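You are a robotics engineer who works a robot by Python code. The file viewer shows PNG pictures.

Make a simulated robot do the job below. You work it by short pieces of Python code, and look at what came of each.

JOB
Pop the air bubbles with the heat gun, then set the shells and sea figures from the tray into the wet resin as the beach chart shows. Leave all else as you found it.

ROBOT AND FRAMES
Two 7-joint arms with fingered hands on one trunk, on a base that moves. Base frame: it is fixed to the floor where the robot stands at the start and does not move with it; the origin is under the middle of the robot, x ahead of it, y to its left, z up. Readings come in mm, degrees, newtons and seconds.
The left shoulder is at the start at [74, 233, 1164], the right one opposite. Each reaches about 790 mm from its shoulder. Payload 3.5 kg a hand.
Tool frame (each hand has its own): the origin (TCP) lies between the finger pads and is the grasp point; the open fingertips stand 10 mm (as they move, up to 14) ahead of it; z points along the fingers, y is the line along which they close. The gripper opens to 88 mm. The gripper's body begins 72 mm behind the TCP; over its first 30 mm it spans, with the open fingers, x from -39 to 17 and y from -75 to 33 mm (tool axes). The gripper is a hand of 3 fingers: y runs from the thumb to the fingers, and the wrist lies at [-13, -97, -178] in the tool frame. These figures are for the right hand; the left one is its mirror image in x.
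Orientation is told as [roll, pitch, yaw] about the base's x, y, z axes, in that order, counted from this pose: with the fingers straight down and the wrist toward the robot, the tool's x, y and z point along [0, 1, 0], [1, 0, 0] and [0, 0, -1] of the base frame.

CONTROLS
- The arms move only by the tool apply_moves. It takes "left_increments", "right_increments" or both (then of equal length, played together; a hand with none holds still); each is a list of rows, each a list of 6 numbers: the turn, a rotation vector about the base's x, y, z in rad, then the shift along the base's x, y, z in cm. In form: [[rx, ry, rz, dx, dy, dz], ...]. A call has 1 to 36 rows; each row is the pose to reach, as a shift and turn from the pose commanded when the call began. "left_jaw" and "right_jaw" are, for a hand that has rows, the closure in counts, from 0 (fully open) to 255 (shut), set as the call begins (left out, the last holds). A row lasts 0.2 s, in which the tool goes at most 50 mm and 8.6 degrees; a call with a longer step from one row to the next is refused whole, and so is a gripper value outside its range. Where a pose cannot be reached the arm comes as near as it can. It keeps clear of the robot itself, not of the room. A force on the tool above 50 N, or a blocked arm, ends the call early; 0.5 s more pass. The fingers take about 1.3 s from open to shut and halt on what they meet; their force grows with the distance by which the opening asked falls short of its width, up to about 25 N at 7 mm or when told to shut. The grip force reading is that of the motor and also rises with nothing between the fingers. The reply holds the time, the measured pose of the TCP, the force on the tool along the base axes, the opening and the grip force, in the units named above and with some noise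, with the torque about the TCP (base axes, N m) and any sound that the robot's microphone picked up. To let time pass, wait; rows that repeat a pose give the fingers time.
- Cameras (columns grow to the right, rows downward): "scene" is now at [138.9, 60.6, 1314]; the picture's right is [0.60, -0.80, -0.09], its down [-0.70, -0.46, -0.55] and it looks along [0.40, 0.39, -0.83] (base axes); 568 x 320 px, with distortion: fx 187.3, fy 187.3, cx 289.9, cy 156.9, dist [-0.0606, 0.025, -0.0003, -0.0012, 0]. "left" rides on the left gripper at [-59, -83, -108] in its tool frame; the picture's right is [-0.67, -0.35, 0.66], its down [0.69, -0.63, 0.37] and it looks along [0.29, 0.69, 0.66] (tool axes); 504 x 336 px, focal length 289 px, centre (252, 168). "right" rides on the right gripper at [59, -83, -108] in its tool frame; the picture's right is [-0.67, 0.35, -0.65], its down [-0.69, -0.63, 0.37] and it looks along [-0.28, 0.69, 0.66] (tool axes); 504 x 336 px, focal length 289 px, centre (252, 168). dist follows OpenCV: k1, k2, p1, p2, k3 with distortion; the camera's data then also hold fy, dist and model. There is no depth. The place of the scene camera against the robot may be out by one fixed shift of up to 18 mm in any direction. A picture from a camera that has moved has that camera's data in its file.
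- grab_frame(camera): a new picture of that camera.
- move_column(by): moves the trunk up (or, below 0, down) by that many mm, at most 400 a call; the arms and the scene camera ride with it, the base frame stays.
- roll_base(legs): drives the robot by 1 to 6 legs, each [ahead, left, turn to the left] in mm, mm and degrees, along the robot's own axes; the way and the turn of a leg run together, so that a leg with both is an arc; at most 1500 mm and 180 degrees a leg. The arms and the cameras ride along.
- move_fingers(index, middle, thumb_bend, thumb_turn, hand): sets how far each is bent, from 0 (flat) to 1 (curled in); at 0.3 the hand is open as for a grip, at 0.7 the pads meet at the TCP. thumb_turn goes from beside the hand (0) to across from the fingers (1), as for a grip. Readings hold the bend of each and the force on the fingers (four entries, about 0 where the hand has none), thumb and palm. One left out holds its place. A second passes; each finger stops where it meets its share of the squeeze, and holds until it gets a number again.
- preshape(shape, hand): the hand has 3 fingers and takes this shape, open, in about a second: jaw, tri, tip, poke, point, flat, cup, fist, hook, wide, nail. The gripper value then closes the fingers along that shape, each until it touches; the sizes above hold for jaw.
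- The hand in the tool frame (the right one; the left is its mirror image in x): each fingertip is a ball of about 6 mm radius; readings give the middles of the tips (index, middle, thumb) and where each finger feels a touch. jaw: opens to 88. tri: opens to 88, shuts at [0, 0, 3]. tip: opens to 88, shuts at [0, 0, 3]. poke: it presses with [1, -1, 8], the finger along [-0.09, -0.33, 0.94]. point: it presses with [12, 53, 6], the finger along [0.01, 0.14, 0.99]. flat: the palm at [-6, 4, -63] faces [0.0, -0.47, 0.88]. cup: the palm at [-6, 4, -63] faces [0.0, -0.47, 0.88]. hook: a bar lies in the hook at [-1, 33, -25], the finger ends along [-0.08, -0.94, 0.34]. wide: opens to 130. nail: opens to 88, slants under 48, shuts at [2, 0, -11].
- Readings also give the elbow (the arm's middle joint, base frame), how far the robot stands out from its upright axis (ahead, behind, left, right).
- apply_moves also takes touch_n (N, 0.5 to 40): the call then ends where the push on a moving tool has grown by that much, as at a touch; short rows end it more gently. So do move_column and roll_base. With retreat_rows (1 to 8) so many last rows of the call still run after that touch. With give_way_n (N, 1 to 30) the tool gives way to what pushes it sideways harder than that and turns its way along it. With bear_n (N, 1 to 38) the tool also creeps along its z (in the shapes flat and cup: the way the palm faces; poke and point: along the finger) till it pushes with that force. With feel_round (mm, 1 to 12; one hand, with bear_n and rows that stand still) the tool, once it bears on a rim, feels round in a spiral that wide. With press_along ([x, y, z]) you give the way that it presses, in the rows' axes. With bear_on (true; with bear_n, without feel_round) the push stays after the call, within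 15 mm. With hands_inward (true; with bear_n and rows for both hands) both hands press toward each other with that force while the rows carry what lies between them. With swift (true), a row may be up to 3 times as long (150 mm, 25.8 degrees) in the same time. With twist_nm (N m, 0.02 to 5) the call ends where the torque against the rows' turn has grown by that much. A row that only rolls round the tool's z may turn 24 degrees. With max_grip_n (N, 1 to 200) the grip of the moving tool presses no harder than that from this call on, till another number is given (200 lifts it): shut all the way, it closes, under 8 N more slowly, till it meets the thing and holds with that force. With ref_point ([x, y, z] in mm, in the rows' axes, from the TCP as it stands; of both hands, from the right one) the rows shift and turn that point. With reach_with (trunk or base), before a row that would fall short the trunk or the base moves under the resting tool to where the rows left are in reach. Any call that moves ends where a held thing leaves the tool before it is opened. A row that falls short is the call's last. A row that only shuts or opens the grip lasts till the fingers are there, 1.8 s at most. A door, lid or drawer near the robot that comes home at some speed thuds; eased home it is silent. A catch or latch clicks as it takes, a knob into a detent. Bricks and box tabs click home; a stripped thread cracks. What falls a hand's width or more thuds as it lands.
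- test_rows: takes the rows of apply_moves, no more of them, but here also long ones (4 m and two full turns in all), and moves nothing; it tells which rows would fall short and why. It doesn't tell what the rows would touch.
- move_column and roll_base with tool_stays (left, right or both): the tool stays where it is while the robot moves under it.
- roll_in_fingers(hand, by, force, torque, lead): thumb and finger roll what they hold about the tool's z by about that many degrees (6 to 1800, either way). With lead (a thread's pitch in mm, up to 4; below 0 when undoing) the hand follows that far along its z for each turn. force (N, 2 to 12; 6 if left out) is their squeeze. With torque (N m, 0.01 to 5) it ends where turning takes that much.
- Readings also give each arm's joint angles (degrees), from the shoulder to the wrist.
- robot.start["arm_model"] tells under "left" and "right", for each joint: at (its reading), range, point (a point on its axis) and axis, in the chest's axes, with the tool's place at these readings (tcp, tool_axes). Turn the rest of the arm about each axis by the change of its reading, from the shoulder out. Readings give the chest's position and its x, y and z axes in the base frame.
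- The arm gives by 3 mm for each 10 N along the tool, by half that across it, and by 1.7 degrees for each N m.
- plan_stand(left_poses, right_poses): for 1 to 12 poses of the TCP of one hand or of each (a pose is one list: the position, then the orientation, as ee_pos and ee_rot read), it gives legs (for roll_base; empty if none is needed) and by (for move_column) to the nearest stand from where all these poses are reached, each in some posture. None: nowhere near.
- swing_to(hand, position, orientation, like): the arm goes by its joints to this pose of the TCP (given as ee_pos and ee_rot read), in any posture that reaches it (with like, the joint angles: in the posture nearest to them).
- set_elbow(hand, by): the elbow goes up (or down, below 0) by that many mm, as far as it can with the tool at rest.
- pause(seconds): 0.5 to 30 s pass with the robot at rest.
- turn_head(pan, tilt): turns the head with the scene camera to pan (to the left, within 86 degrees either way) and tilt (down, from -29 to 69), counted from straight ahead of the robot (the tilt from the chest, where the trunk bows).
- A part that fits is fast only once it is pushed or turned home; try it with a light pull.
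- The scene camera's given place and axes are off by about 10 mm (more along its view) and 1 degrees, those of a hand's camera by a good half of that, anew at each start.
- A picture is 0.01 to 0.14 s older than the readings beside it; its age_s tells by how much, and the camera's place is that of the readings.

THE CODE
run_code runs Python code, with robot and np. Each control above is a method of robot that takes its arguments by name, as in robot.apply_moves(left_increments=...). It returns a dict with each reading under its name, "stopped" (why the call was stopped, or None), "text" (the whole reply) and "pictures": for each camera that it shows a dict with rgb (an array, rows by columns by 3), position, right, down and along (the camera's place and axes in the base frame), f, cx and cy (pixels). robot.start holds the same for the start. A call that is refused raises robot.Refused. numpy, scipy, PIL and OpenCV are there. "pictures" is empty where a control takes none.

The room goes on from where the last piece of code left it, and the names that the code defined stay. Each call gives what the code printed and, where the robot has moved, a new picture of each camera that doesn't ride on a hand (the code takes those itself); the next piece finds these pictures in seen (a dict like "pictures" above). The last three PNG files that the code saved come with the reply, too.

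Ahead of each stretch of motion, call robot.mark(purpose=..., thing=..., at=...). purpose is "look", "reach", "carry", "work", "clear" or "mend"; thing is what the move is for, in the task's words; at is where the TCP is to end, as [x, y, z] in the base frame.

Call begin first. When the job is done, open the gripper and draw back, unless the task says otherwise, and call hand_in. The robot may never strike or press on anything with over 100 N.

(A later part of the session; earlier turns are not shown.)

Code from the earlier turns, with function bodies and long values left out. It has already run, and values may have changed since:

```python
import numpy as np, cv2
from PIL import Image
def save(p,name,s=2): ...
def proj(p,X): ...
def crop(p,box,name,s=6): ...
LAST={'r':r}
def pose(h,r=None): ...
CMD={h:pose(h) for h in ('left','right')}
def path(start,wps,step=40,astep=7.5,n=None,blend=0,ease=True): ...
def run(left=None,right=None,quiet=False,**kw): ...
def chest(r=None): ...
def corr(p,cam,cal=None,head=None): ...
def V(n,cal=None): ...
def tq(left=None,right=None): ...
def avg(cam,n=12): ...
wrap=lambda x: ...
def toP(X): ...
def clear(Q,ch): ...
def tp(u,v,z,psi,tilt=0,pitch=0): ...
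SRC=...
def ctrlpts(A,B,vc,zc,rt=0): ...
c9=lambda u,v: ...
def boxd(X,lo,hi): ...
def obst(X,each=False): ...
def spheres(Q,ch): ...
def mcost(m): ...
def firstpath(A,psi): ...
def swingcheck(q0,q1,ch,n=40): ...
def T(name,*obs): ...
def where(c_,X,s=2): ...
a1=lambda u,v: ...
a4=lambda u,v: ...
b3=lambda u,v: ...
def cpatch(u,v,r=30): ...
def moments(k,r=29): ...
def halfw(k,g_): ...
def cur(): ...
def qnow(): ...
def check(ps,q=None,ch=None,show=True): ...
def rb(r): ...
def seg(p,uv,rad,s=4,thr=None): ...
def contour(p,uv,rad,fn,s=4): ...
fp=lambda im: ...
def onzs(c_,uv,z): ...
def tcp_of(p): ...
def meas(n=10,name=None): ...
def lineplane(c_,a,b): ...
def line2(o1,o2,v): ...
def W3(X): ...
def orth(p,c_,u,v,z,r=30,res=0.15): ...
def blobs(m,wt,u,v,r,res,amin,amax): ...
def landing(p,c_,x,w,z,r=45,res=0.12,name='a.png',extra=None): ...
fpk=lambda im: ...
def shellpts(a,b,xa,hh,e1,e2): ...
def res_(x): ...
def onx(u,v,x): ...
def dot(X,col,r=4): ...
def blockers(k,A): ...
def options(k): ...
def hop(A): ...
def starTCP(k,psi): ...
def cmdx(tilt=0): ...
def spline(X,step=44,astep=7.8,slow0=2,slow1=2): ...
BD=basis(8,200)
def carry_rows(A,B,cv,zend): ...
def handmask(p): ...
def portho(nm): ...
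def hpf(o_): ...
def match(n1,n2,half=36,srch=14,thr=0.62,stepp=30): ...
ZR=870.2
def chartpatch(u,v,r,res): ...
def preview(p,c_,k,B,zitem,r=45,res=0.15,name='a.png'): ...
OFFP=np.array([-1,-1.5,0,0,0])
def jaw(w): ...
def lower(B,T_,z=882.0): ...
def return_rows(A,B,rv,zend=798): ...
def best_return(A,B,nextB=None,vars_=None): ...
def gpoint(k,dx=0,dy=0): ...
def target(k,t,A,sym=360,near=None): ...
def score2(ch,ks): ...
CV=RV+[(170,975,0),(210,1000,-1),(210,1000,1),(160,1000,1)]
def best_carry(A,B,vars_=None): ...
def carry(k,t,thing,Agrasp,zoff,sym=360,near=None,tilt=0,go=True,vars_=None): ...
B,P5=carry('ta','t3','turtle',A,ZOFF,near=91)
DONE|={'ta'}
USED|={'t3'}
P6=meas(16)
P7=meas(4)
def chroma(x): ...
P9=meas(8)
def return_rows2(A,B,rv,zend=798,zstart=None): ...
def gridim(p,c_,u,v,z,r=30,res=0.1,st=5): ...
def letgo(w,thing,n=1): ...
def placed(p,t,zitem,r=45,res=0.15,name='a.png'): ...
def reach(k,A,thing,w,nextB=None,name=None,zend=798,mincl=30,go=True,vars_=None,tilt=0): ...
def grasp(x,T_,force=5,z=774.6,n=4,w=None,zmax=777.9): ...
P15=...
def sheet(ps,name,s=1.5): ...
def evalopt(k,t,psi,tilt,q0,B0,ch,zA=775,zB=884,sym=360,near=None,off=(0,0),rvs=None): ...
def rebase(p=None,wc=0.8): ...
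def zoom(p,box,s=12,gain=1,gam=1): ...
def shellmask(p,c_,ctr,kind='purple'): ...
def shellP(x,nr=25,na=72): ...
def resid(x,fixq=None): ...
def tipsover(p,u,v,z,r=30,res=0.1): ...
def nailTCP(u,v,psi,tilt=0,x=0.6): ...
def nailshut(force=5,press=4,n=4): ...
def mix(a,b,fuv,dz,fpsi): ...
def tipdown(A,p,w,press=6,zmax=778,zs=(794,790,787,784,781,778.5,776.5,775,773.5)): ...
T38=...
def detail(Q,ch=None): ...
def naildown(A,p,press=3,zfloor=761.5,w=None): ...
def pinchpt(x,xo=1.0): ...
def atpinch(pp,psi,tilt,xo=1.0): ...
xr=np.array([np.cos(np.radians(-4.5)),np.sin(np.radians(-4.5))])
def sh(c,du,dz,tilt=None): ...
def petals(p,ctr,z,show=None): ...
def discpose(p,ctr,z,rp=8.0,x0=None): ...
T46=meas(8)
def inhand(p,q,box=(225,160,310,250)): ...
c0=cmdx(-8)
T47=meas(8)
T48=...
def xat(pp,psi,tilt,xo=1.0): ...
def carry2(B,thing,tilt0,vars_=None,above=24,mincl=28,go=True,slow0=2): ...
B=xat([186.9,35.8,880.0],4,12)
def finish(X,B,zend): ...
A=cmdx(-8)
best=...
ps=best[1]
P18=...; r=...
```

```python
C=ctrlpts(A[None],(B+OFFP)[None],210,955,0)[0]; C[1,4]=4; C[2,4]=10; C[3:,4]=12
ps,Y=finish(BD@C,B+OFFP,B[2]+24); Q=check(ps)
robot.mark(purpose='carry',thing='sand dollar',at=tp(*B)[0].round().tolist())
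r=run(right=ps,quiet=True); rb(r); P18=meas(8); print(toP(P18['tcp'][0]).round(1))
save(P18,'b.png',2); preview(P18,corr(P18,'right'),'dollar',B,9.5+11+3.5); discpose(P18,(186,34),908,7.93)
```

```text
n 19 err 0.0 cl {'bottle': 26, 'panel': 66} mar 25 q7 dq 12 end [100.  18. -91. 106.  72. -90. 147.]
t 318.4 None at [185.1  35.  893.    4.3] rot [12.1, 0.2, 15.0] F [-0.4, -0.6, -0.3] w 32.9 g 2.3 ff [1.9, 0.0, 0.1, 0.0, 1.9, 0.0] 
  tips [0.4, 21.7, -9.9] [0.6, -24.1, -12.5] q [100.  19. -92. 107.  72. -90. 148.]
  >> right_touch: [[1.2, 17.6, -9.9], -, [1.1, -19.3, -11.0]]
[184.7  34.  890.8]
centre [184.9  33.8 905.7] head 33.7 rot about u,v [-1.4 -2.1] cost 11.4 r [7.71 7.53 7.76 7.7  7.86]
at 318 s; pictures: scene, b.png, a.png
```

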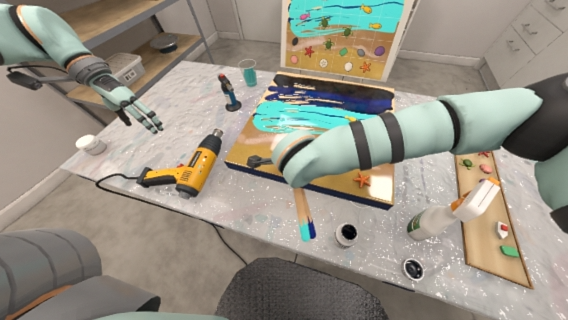

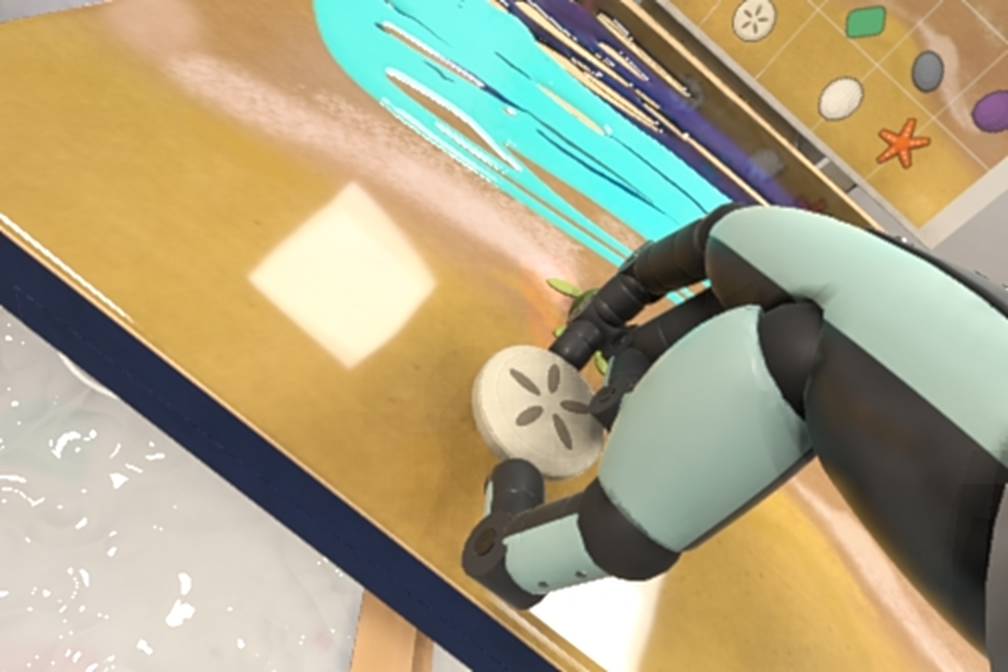

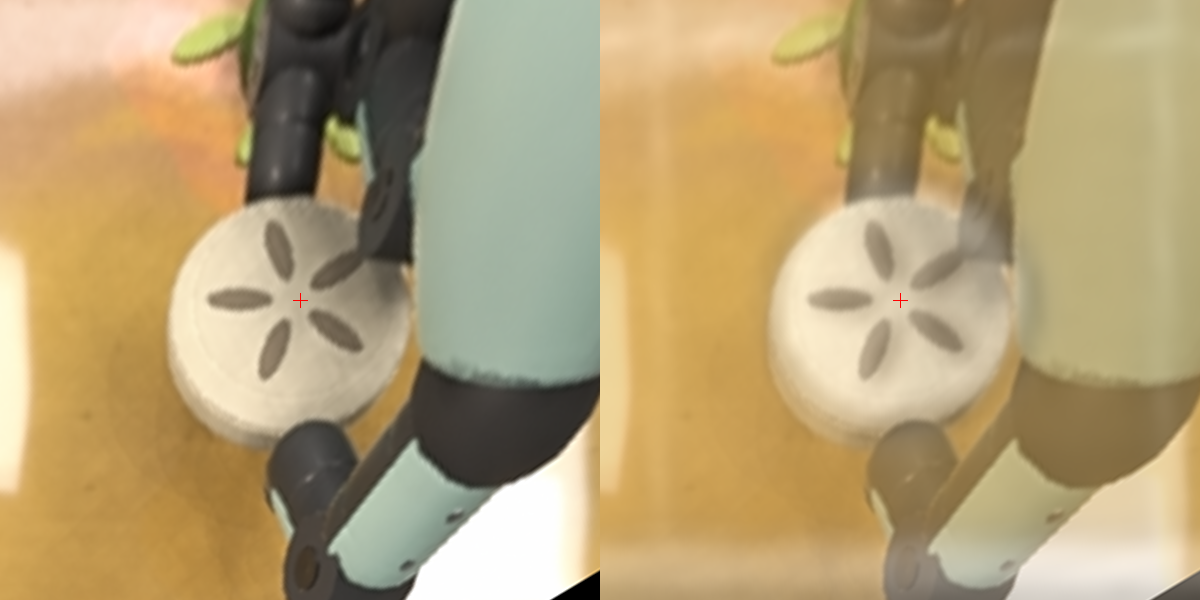

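```python
def rebase(p=None,wc=0.6):
    p=p or meas(1); CMD['right']=(wc*p['tcp'][0]+(1-wc)*pose('right')[0],CMD['right'][1])
def lower(B,T_,z,tn=2.0):
    rebase(T_); x=np.array(B,float)+OFFP; x[2]=z; pre=x.copy(); pre[2]=z+8
    r=run(right=path(CMD['right'],[tp(*pre),tp(*x)],step=5,ease=False),touch_n=tn,quiet=True); rb(r)
    p=meas(4); zz=0.6*toP(p['tcp'][0])[2]+0.4*cur()[2]; print('z',round(zz,1),toP(p['tcp'][0]).round(1)); return zz
zz=lower(B+[0.5,0,0,1.5,0],P18,868.8)
if 867.6<zz<871:
    P19=letgo(45,'sand dollar'); placed(P19,'dollar',5.5); save(P19,'b.png',2); discpose(P19,(186,34),876,7.93)
```

```text
t 319.9 None at [184.4  36.9 871.2   5.6] rot [12.0, -0.1, 16.3] F [1.4, 0.3, -0.6] w 32.9 g 2.8 ff [1.9, 0.1, 0.0, 0.0, 1.9, 0.0] 
  tips [0.4, 21.7, -9.9] [0.6, -24.1, -12.5] q [ 98.  18. -93. 106.  68. -88. 146.]
  >> right_touch: [[0.5, 16.9, -10.2], -, [0.3, -18.8, -10.7]]
z 870.6 [185.2  35.6 870.1]
t 321.3 None at [184.3  36.9 871.    5.6] rot [12.0, -0.1, 16.3] F [-0.6, 0.1, -0.6] w 44.6 g 0.0 ff [0.1, 0.0, 0.2, 0.0, 0.1, 0.0] 
  tips [0.6, 27.6, -10.4] [0.2, -28.6, -10.7] q [ 98.  18. -93. 106.  68. -88. 146.]
centre [185.8  34.8 877.7] head 34.3 rot about u,v [0.2 0.2] cost 3.7 r [8.1  8.08 8.04 8.1  7.98]
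at 321 s; pictures: scene, a.png, b.png
```

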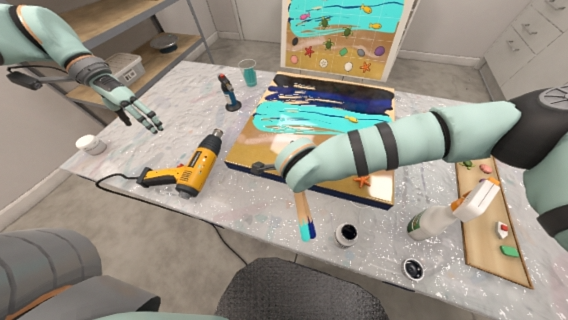

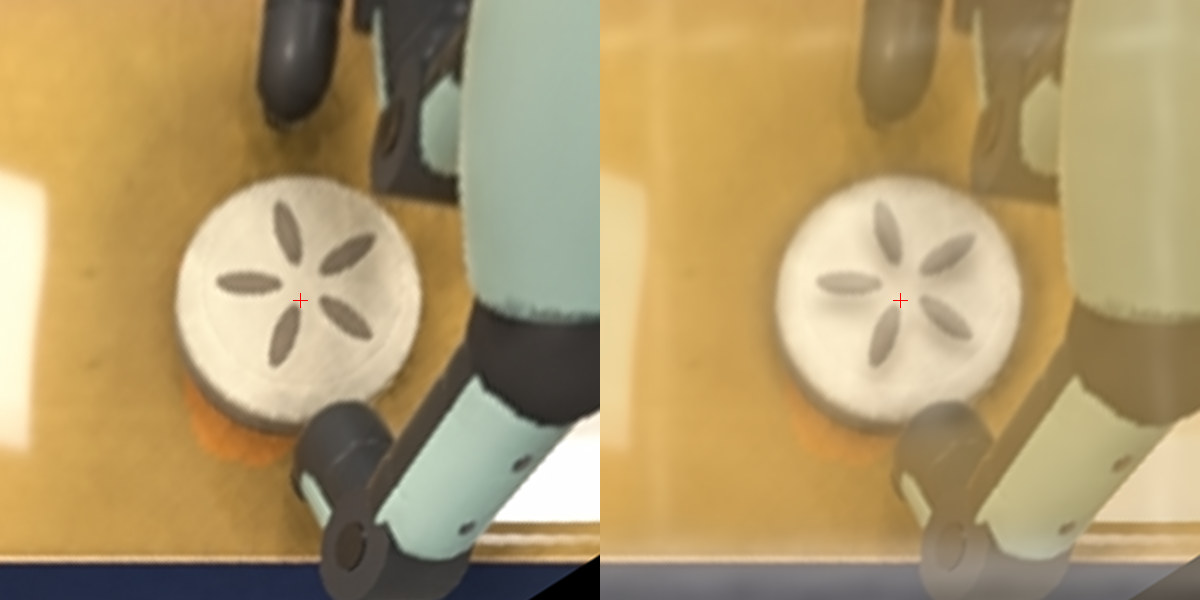

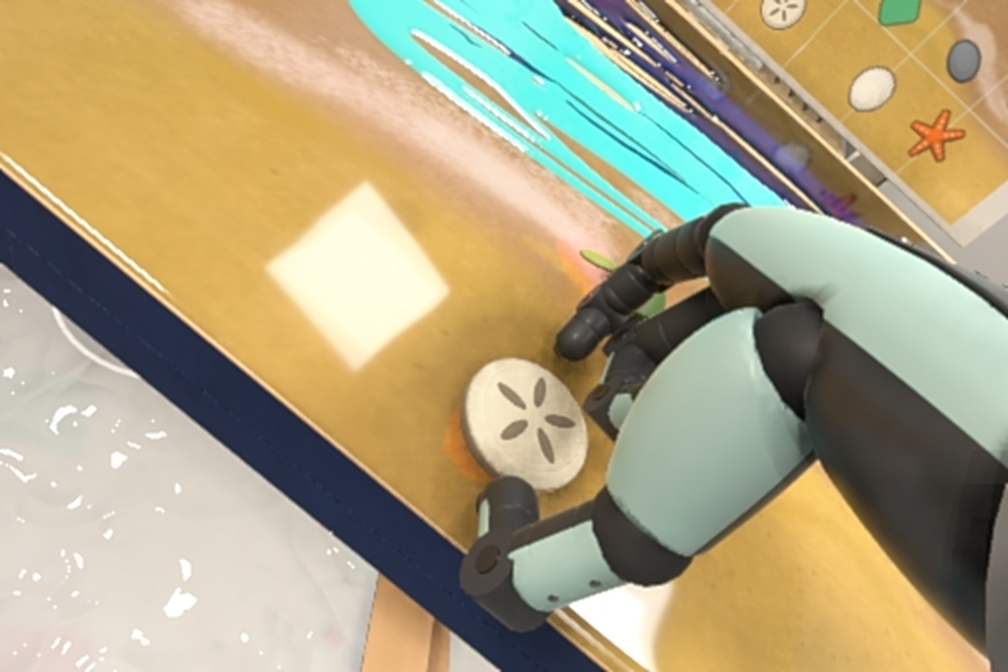

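```python
DONE.add('dollar'); USED.add('dollar')
def o2(p,u,v,r=45,res=0.2,cam='right'): return np.clip(orth(p,corr(p,cam),u,v,ZR,r,res),0,255).astype(np.uint8)
L14=avg('left',10); S18=avg('scene',10)
Image.fromarray(np.vstack([np.hstack([o2(P9,185,105),o2(P18,185,105),o2(P19,185,105)]),np.hstack([o2(P5,185,105),o2(P6,185,105),o2(P7,185,105)]),np.hstack([o2(P19,186,35),o2(L14,185,70,90,.4,'left'),o2(P15,370,200)])])).save('a.png')
save(L14,'b.png',2)
```

```text
at 321 s; pictures: a.png, b.png
```

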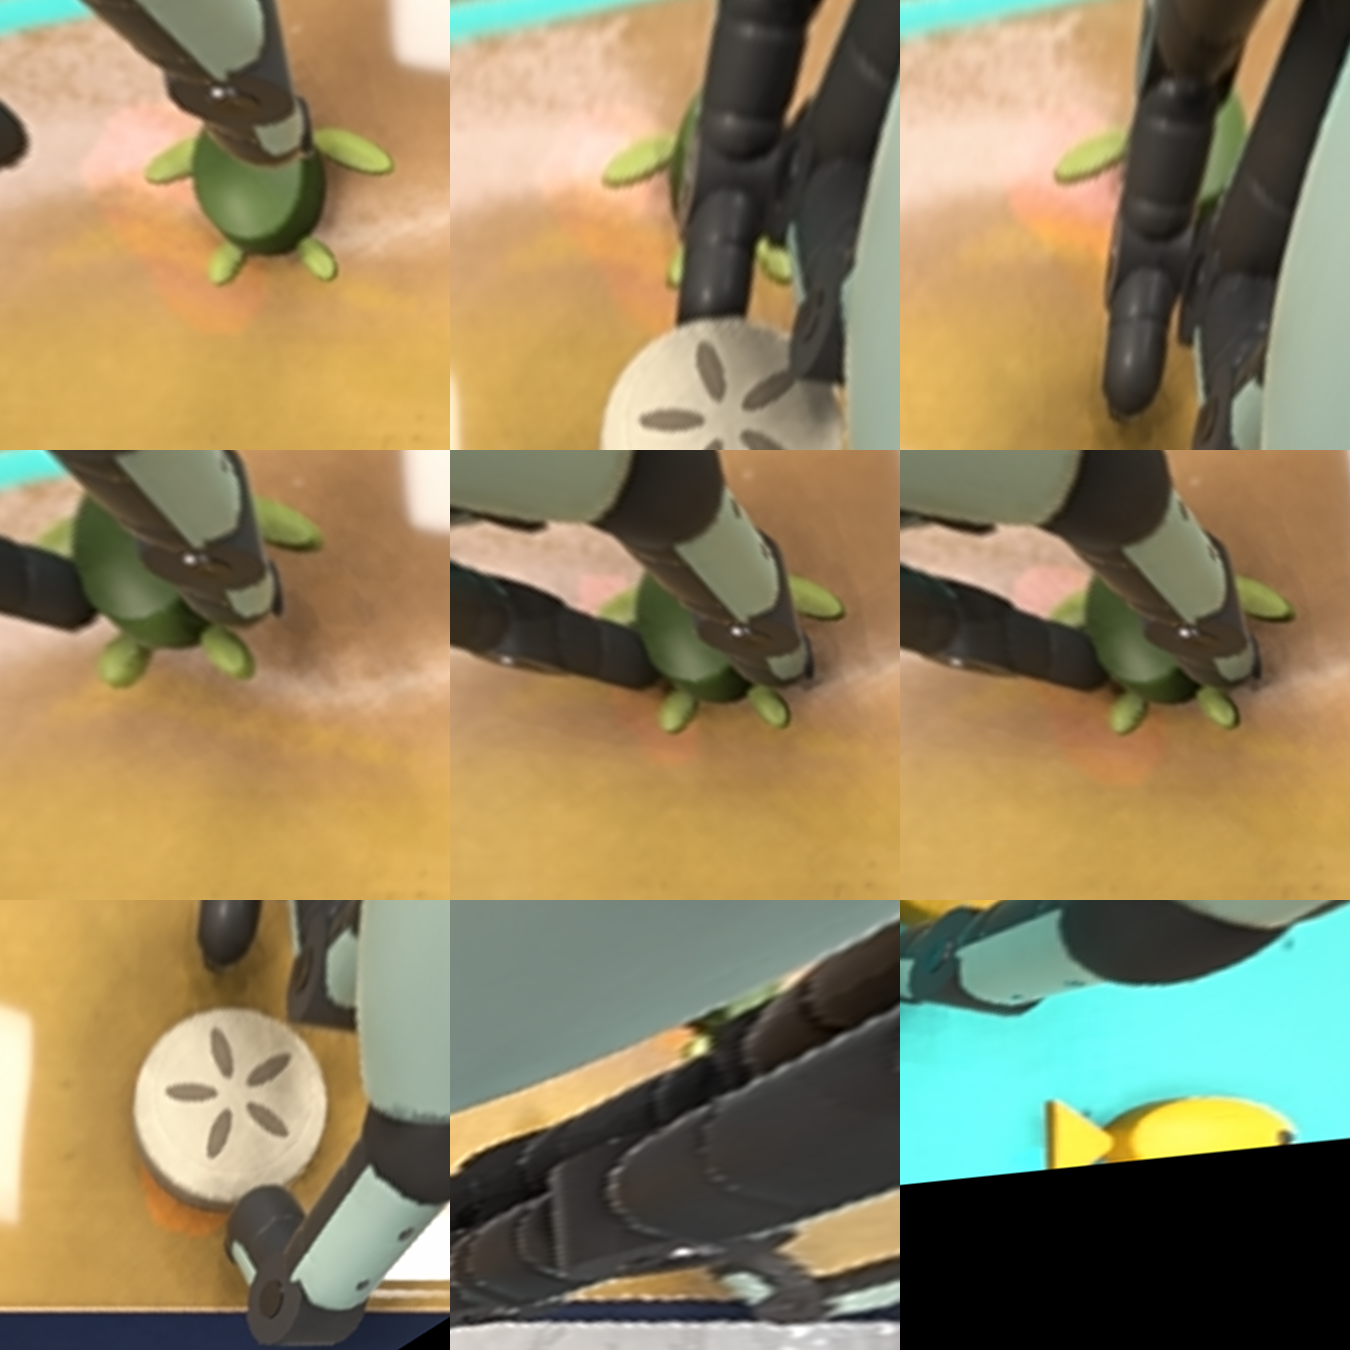

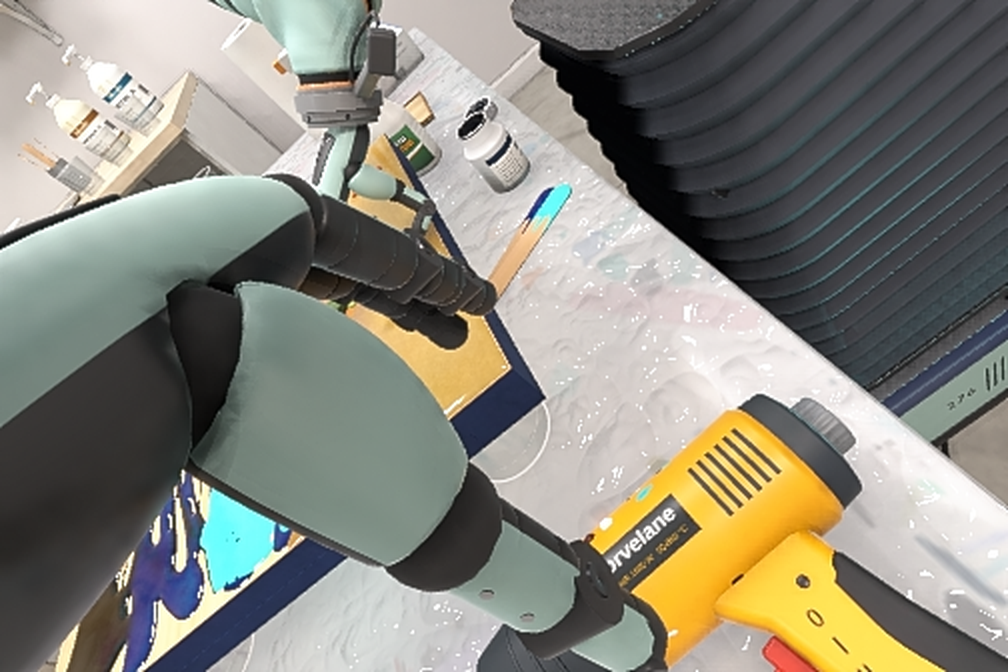

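```python
def ontoolx(p,px,x):
    c_=corr(p,'right'); P_,R_=tcp_of(p); d=np.array(c_['right'])*(px[0]-c_['cx'])/c_['f']+np.array(c_['down'])*(px[1]-c_['cy'])/c_['f']+np.array(c_['along'])
    o=R_.T@(c_['position']-P_); d=R_.T@d; return (o+d*(x-o[0])/d[0]).round(1)
p=T38; c_=corr(p,'right'); P_,R_=tcp_of(p); box=(222,220,292,305); im=zoom(p,box,12,1.3,.7)
def dr(pts,col):
    uv=proj(c_,P_+np.array(pts,float)@R_.T); 
    for q in uv: cv2.circle(im,(int((q[0]+.5-box[0])*12),int((q[1]+.5-box[1])*12)),2,col,-1)
for y in range(-50,-14,5): dr([[7,y,z] for z in range(-30,0)],(255,0,0) if y%10==0 else (255,150,150))
for z in range(-30,0,5): dr([[7,y,z] for y in range(-50,-14)],(0,0,255) if z%10==0 else (150,150,255))
Image.fromarray(im).save('a.png'); print(p['r']['right_fingertips'])
for px in ((242.5,268),(231,280),(236,286),(262,302),(243,243)): print(px,ontoolx(p,px,7),ontoolx(p,px,0))
```

```text
[[1.1, 21.3, -11.1], [-7.2, -1.6, -47.7], [1.3, -23.9, -11.0]]
(242.5, 268) [  7.  -42.3 -19.4] [  0.  -35.7  -7.7]
(231, 280) [  7.  -46.9 -15.2] [  0.  -40.9  -2.9]
(236, 286) [  7.  -50.  -20.3] [  0.  -44.3  -8.7]
(262, 302) [  7.  -57.1 -37.9] [  0.  -52.4 -28.6]
(243, 243) [  7.  -28.5 -11.3] [  0.  -20.2   1.4]
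at 321 s; pictures: a.png
```

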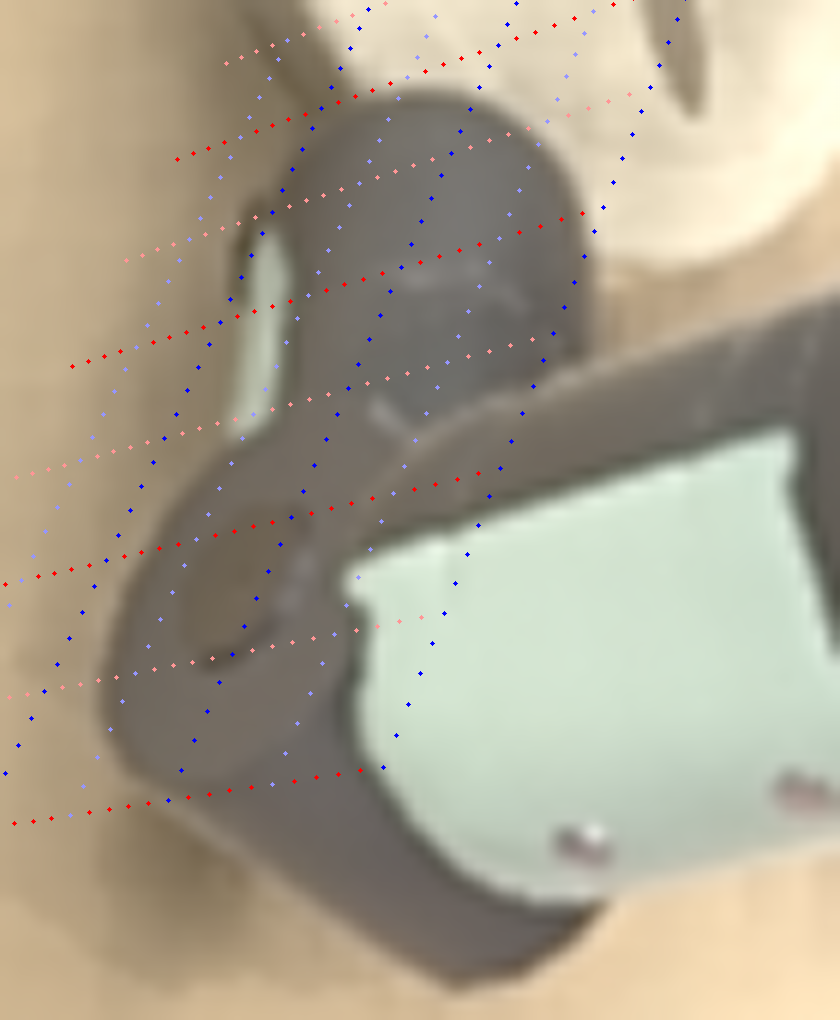

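```python
SRC['purple']=(771,190,144)
A=np.r_[nailTCP(771,190,14,0,1.0),761,14,0]
T49=reach('purple',A,'purple shell on the tray',None,None,'T49',zend=784,tilt=12,vars_=CV)
if T49 is not None:
    save(T49,'b.png',2); Image.fromarray(np.hstack([tipsover(T49,771,192,766,r=35),gridim(T49,V('T49'),705,185,769.2,r=35)])).save('a.png')
S19=avg('scene',10); crop(S19,(240,110,400,215),'c.png',7)
```

```text
(170, 975, 0) c 18 cl 58 mar 27
n 20 err 0.0 cl {'bottle': 57, 'panel': 53} mar 24 q4 dq 13 end [ 61.  76. -83.  70. 119. -25. -13.]
every row is in reach
t 326.3 None at [773.6 189.5 786.5  14.1] rot [0.1, 0.1, 24.8] F [-0.1, 0.2, -0.7] w 44.6 g 0.0 ff [0.0, 0.0, 0.1, 0.1, 0.0, 0.0] 
  tips [0.6, 27.6, -10.4] [0.2, -28.6, -10.7] q [ 61.  76. -82.  71. 119. -25. -13.]
[774.3 190.  784.9]
[array([767. , 216.7,  29.5]), array([781. , 162.2,  30. ])]
at 326 s; pictures: scene, b.png, a.png, c.png
```

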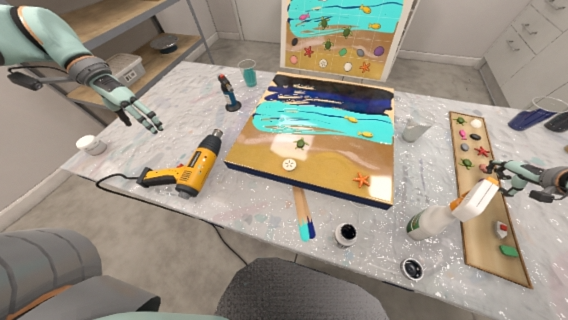

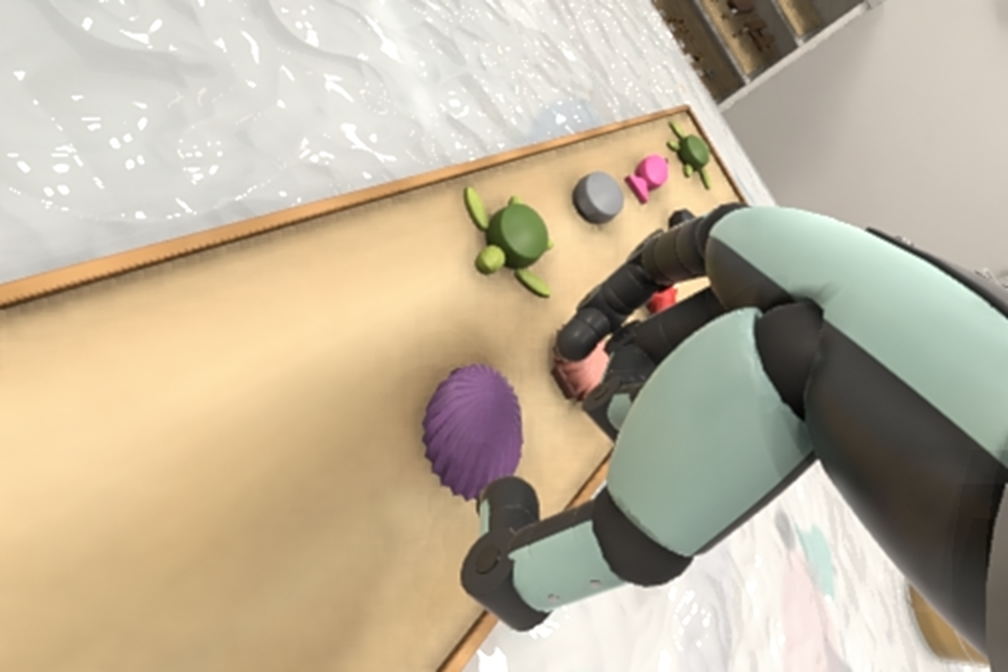

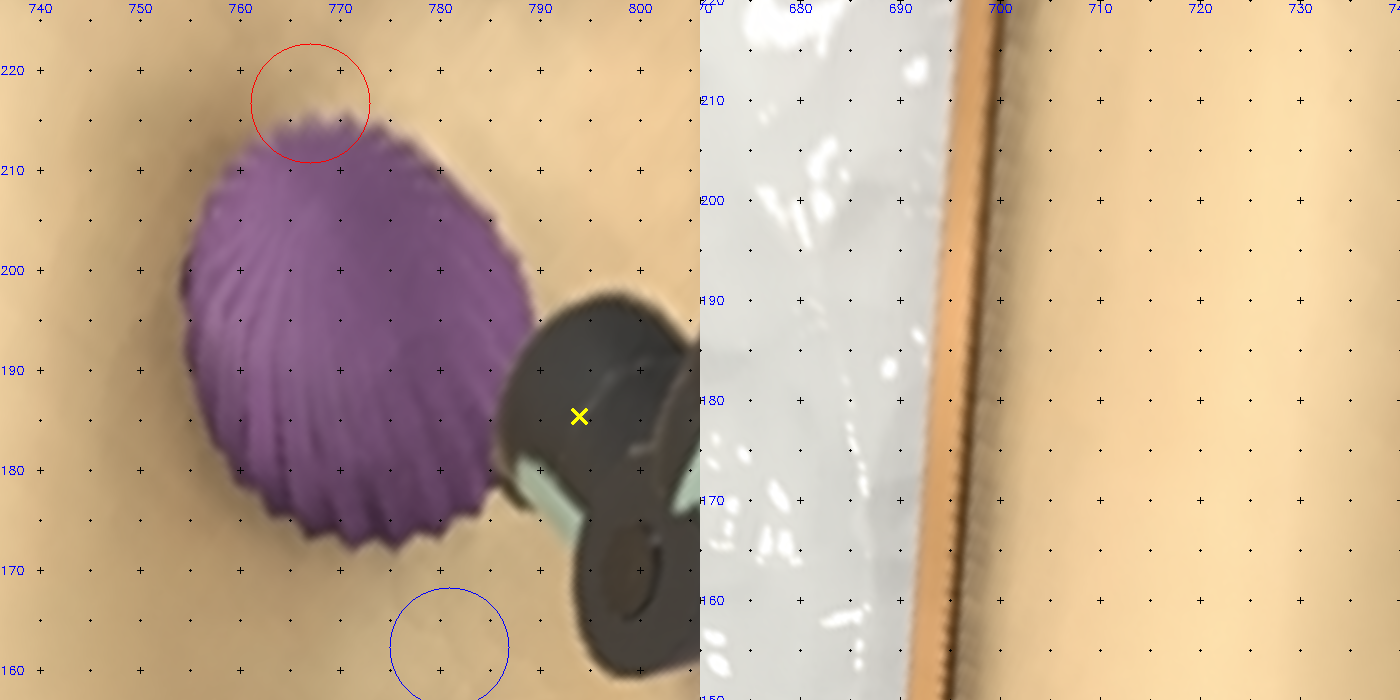

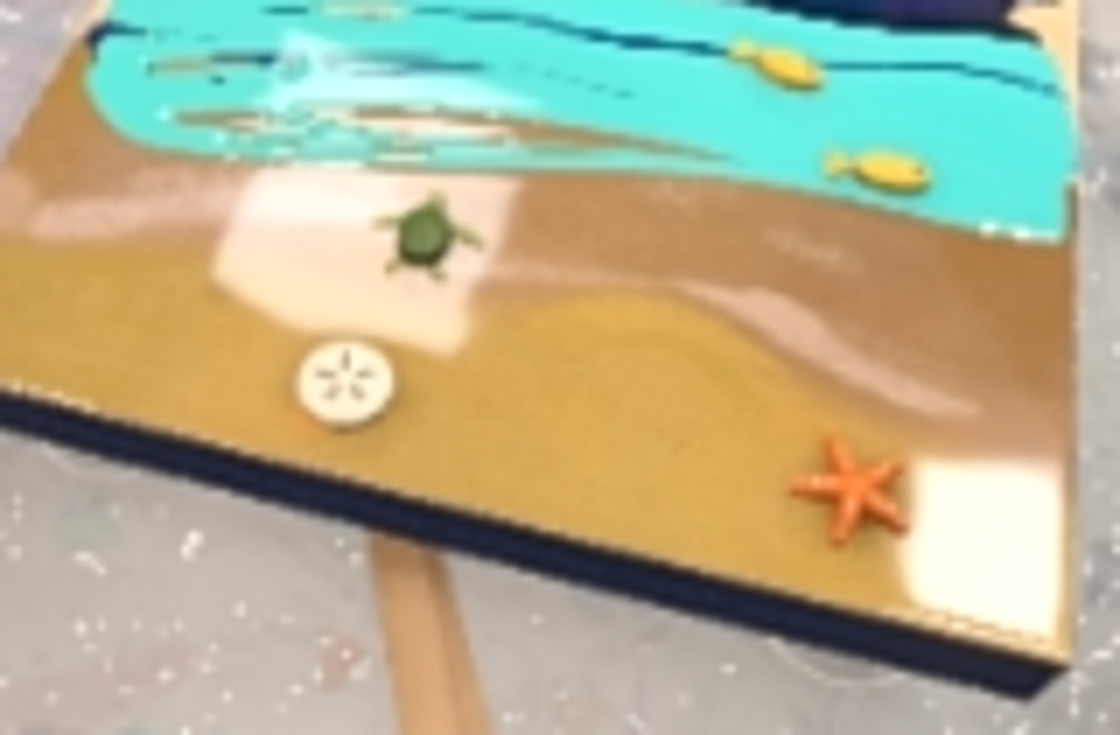

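```python
SRC['purple']=(771.8,189.9,144)
A=np.r_[nailTCP(771.8,189.9,14,0,1.0),761,14,0]
if naildown(A,T49,press=4):
    T50=nailshut(force=3,press=4,n=5); Image.fromarray(tipsover(T50,771,192,766,r=35)).save('a.png'); crop(T50,(170,130,340,320),'c.png',5)
```

```text
resync right
t 328.7 stopped in row 9 (right hand): the force on the tool changed by as much as was asked; the commanded pose now lies on the row's line, as far along as the tool got at [771.3 190.6 762.1  14.1] rot [0.1, 0.0, 24.8] F [-0.2, 0.0, 1.5] w 44.6 g 0.1 ff [1.3, 0.0, 0.1, 0.0, 0.0, 0.1] 
  tips [-0.3, 28.1, -10.7] [0.2, -28.6, -10.7] q [ 58.  73. -80.  68. 120. -24. -16.]
  >> right_touch: [[2.7, 26.1, -4.1], -, -]
t 329.3 None at [771.2 190.6 761.9  14.1] rot [0.1, 0.0, 24.8] F [0.5, 0.6, 2.3] w 44.6 g 0.1 ff [1.9, 0.0, 0.0, 0.1, 0.9, 0.0] 
  tips [-0.3, 28.1, -10.7] [0.2, -28.6, -10.7] q [ 58.  73. -80.  68. 120. -24. -16.]
  >> right_touch: [[4.2, 25.7, -4.1], -, [-3.2, -25.8, -4.1]]
t 330.8 None at [771.7 190.8 761.3  14.1] rot [0.1, 0.0, 24.8] F [-0.5, 1.0, 4.9] w 33.1 g 2.9 ff [5.0, 0.1, 0.1, 0.1, 5.2, 0.0] 
  tips [0.7, 22.4, -10.7] [1.1, -23.6, -10.5] q [ 58.  73. -80.  67. 120. -24. -16.]
  >> right_touch: [[2.1, 18.7, -8.3], -, [-3.2, -20.0, -4.7]]
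['right_mean force: [0.52, 0.36, 3.68]', 'right_bend: [0.66, 0.97, 0.43, 1.0]']
[770.2 190.6 761.8]
[array([764.1, 212.1,   6.8]), array([774.9, 167.4,   6.6])]
at 331 s; pictures: scene, a.png, c.png
```

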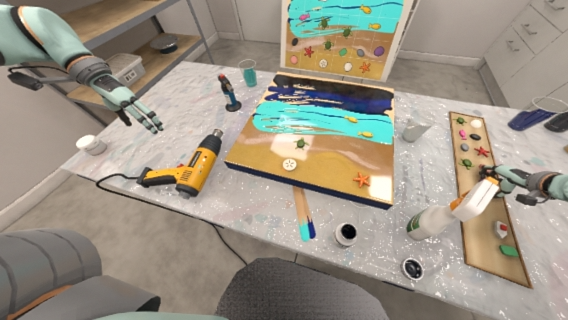

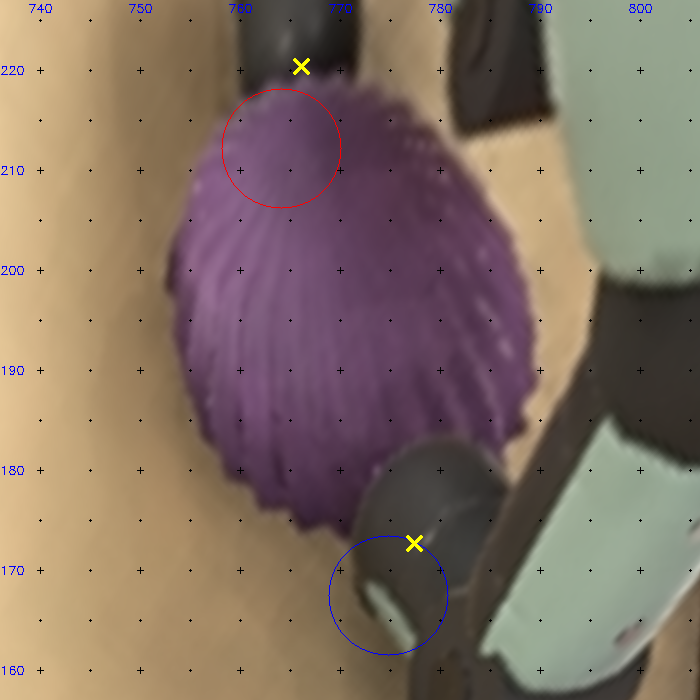

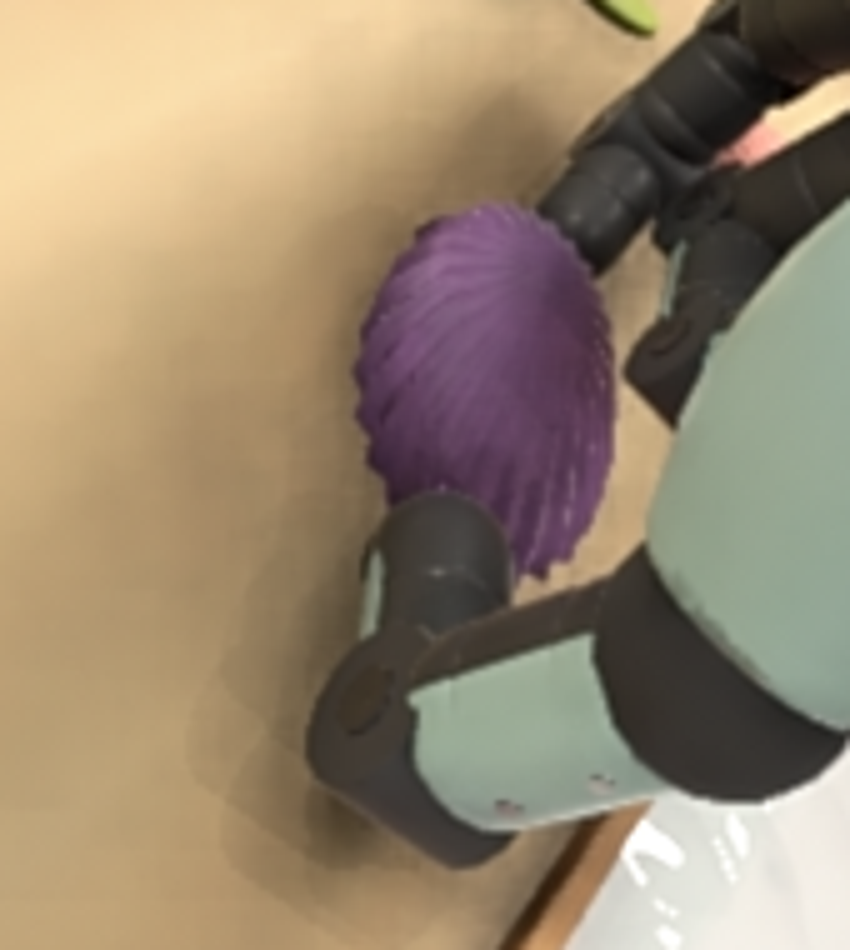

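```python
NP=np.array([1.0,-20.3,-4.6])
def nailpose(c,zn,psi,pitch,off=(2.1,-20.0),tilt=0):
    xh=-np.array([np.cos(np.radians(psi)),np.sin(np.radians(psi))]); yh=np.array([-np.sin(np.radians(psi)),np.cos(np.radians(psi))])
    n=np.array(c)+off[0]*xh+off[1]*yh; P_,R_=tp(n[0],n[1],zn,psi,tilt,pitch); return (P_-R_@NP,R_)
rebase(T50,0.8); P_,R_=CMD['right']; n0=toP(P_+R_@NP); psi0=cmdx()[3]
cs=n0[:2]-(2.1*-np.array([np.cos(np.radians(psi0)),np.sin(np.radians(psi0))])-20*np.array([-np.sin(np.radians(psi0)),np.cos(np.radians(psi0))])); print(n0,cs)
ce=np.array([725.5,180.0])
fp=[.04,.13,.27,.45,.65,.84,.96,1,1]; fy=[.12,.3,.5,.7,.87,1,1,1,1]; fq=[0,0,.1,.3,.55,.8,.95,1,1]
ps=[nailpose(cs+(ce-cs)*a,n0[2],psi0+(52-psi0)*b,-12*c) for a,b,c in zip(fp,fy,fq)]; Q=check(ps+[nailpose([705.9,180],n0[2],52,-12)]); print(tq(right=ps))
robot.mark(purpose='work',thing='purple shell',at=nailpose([705.9,180],n0[2],52,-12)[0].round().tolist())
r=run(right=ps,bear_n=3.5,press_along=[0,0,-1],quiet=True); rb(r)
T51=meas(8); print(toP(T51['tcp'][0]).round(1)); Image.fromarray(tipsover(T51,720,182,766,r=35)).save('a.png'); crop(T51,(170,130,340,320),'c.png',5)
```

```text
[774.49685266 170.68305409 766.27841841] [771.66128365 190.59208592]
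n 10 err 0.0 cl {} mar 12 q5 dq 11 end [ 44.  63. -50.  58. 149. -55. -69.]
every row is in reach
t 332.8 None at [726.8 180.4 766.7  52. ] rot [-0.2, -11.9, 62.7] F [1.5, -1.9, 4.9] w 32.6 g 2.6 ff [3.0, 0.0, 0.0, 0.0, 6.6, 0.1] 
  tips [0.5, 21.3, -10.7] [-0.3, -23.2, -12.1] q [ 43.  63. -47.  53. 150. -60. -70.]
  >> right_touch: [[1.3, 16.8, -10.3], -, [-2.0, -22.5, -5.2]]
[725.4 179.7 764.7]
[array([710.4, 190.7,  13.9]), array([745.4, 164.3,   6. ])]
at 333 s; pictures: scene, a.png, c.png
```

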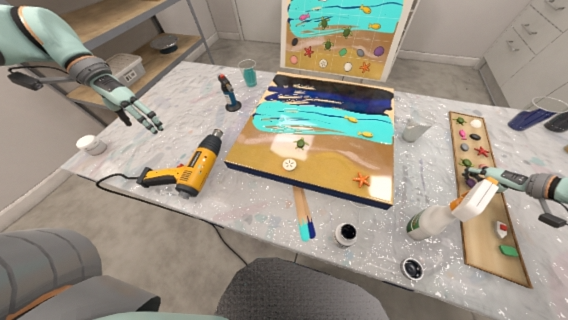

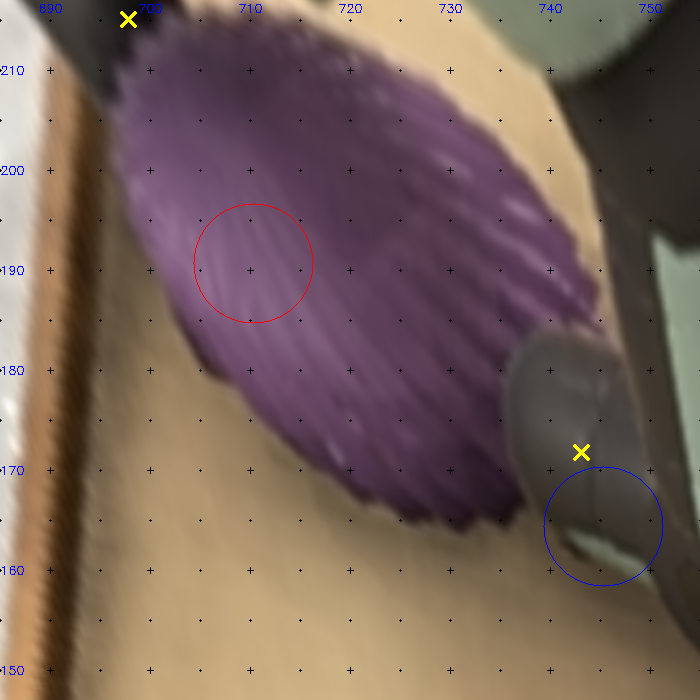

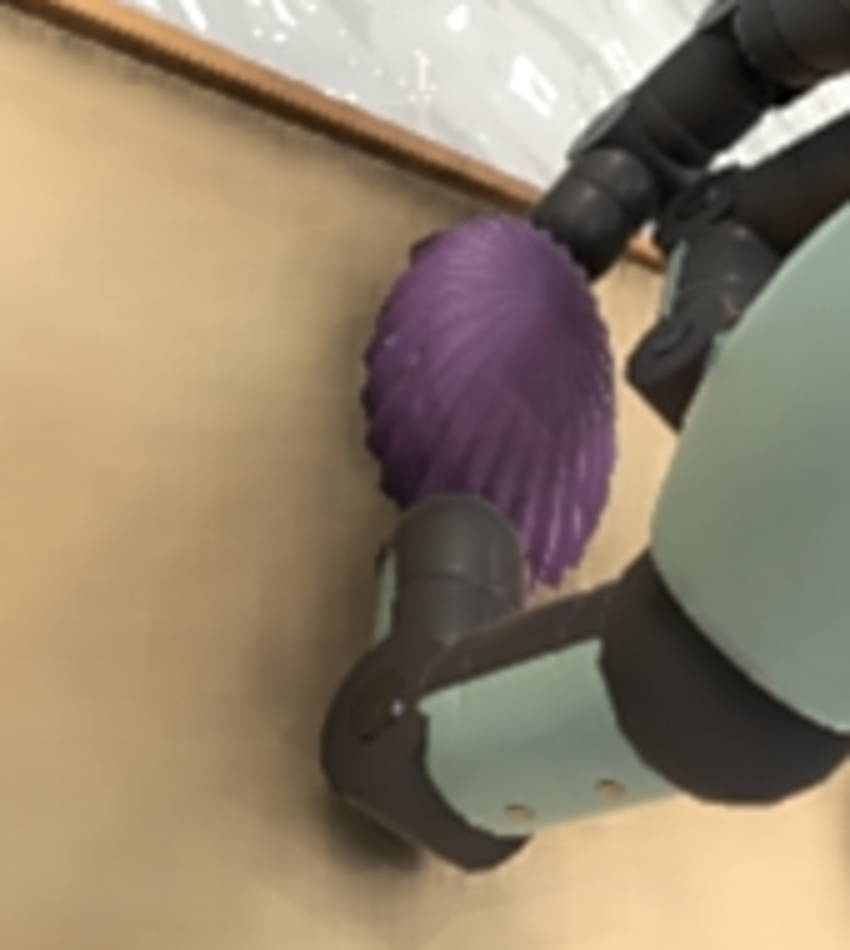

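```python
P_,R_=CMD['right']; n0=toP(P_+R_@NP); d=-24*xr
cs=np.array([725.5,180.0])
ps=[nailpose(cs+d*a,n0[2],52,-12+q_) for a,q_ in ((.2,0),(.55,0),(.87,0),(1,1),(1,3))]
r=run(right=ps,bear_n=3.5,press_along=[0,0,-1],quiet=True); rb(r)
T52=meas(8); print(toP(T52['tcp'][0]).round(1)); Image.fromarray(tipsover(T52,705,182,766,r=35)).save('a.png'); crop(T52,(170,130,340,320),'c.png',5)
```

```text
t 334.3 None at [701.7 182.5 764.9  51.9] rot [-0.1, -8.9, 62.6] F [0.2, -2.2, 3.7] w 32.5 g 3.2 ff [2.8, 0.0, 0.1, 0.0, 5.3, 0.0] 
  tips [0.5, 21.3, -10.7] [0.6, -23.1, -11.9] q [ 44.  64. -50.  60. 144. -54. -64.]
  >> right_touch: [[1.5, 17.1, -10.6], -, [-1.9, -18.9, -5.1]]
[703.  181.7 764.9]
[array([687.4, 193.3,  13. ]), array([722. , 166. ,   7.3])]
at 334 s; pictures: scene, a.png, c.png
```

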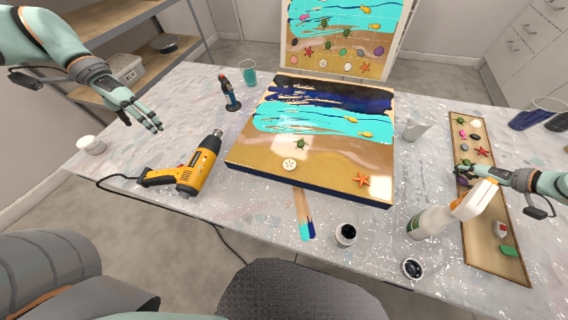

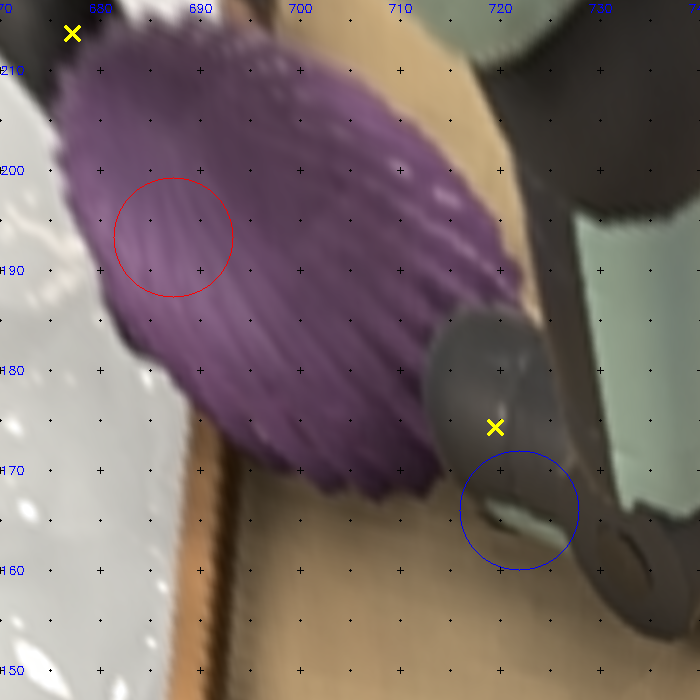

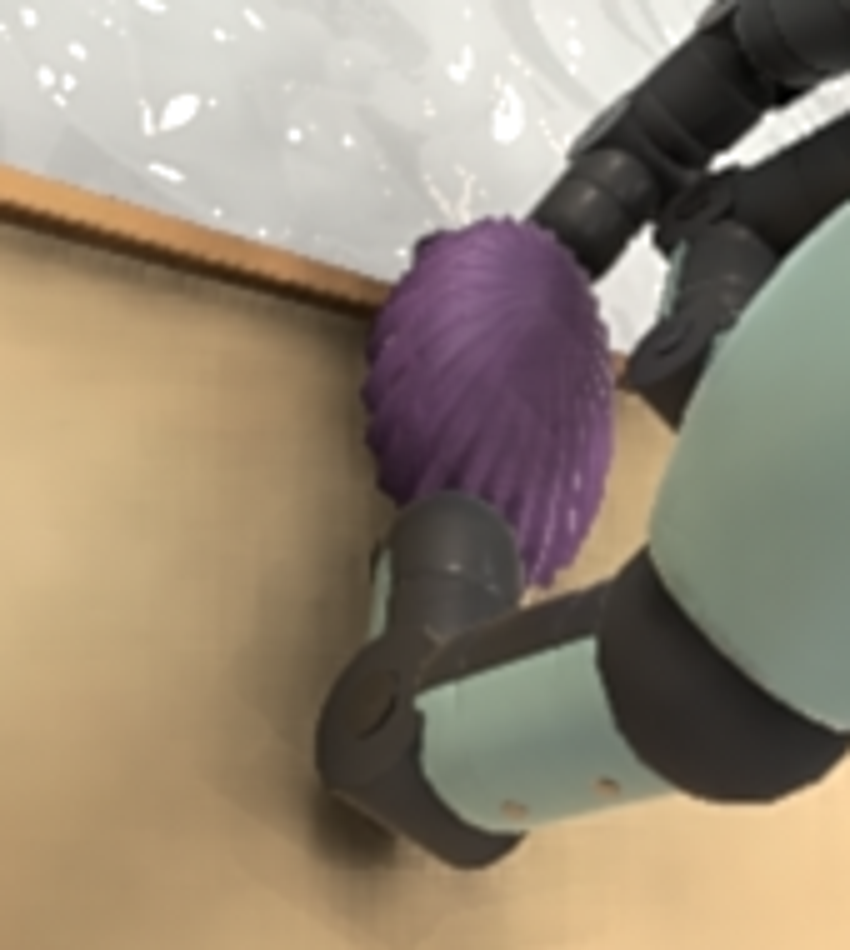

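```python
rebase(T52,0.8); P_,R_=CMD['right']; x0=toP(P_)
A=np.r_[nailTCP(704.5,181.5,-4.5,0,1.0),781,-4.5,0]
sched=[(0.8,0,0),(1.5,0,0),(7,0,.2),(14,.06,.5),(17,.2,.8),(17.5,.34,1),(17.5,.49,1),(17.5,.64,1),(17.5,.79,1),(17,.92,1),(16.5,1,1)]
ps=[tp(*(x0[:2]+(A[:2]-x0[:2])*f),x0[2]+dz,52+(-4.5-52)*f,0,-9*(1-g)) for dz,f,g in sched]; Q=check(ps)
robot.mark(purpose='reach',thing='purple shell leaning on the rim',at=tp(*A[:2],761.5,-4.5)[0].round().tolist())
r=run(right=ps,right_jaw=jaw(45),quiet=True); rb(r)
T53=meas(10,'T53'); print(toP(T53['tcp'][0]).round(1),toP(V('T53')['position']).round()); Image.fromarray(np.hstack([tipsover(T53,705,184,768,r=35),gridim(T53,V('T53'),705,184,769.2,r=35)])).save('a.png'); crop(T53,(170,130,340,320),'c.png',5)
```

```text
n 11 err 0.1 cl {'bottle': 48} mar 20 q5 dq 27 end [ 60.  75. -79.  89.  57. -38.  71.]
t 339.2 None at [704.5 182.  779.7  -4.5] rot [0.1, 0.1, 6.2] F [0.0, 0.5, 0.8] w 43.9 g 0.0 ff [0.1, 0.1, 0.1, 0.0, 0.0, 0.0] 
  tips [0.3, 28.0, -10.9] [-0.1, -29.4, -11.0] q [ 57.  75. -76.  90.  58. -39.  70.]
[703.1 181.7 778.7] [635.  94. 888.]
[array([704.9, 209.7,  23.8]), array([700.9, 152.4,  24. ])]
at 339 s; pictures: scene, a.png, c.png
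```

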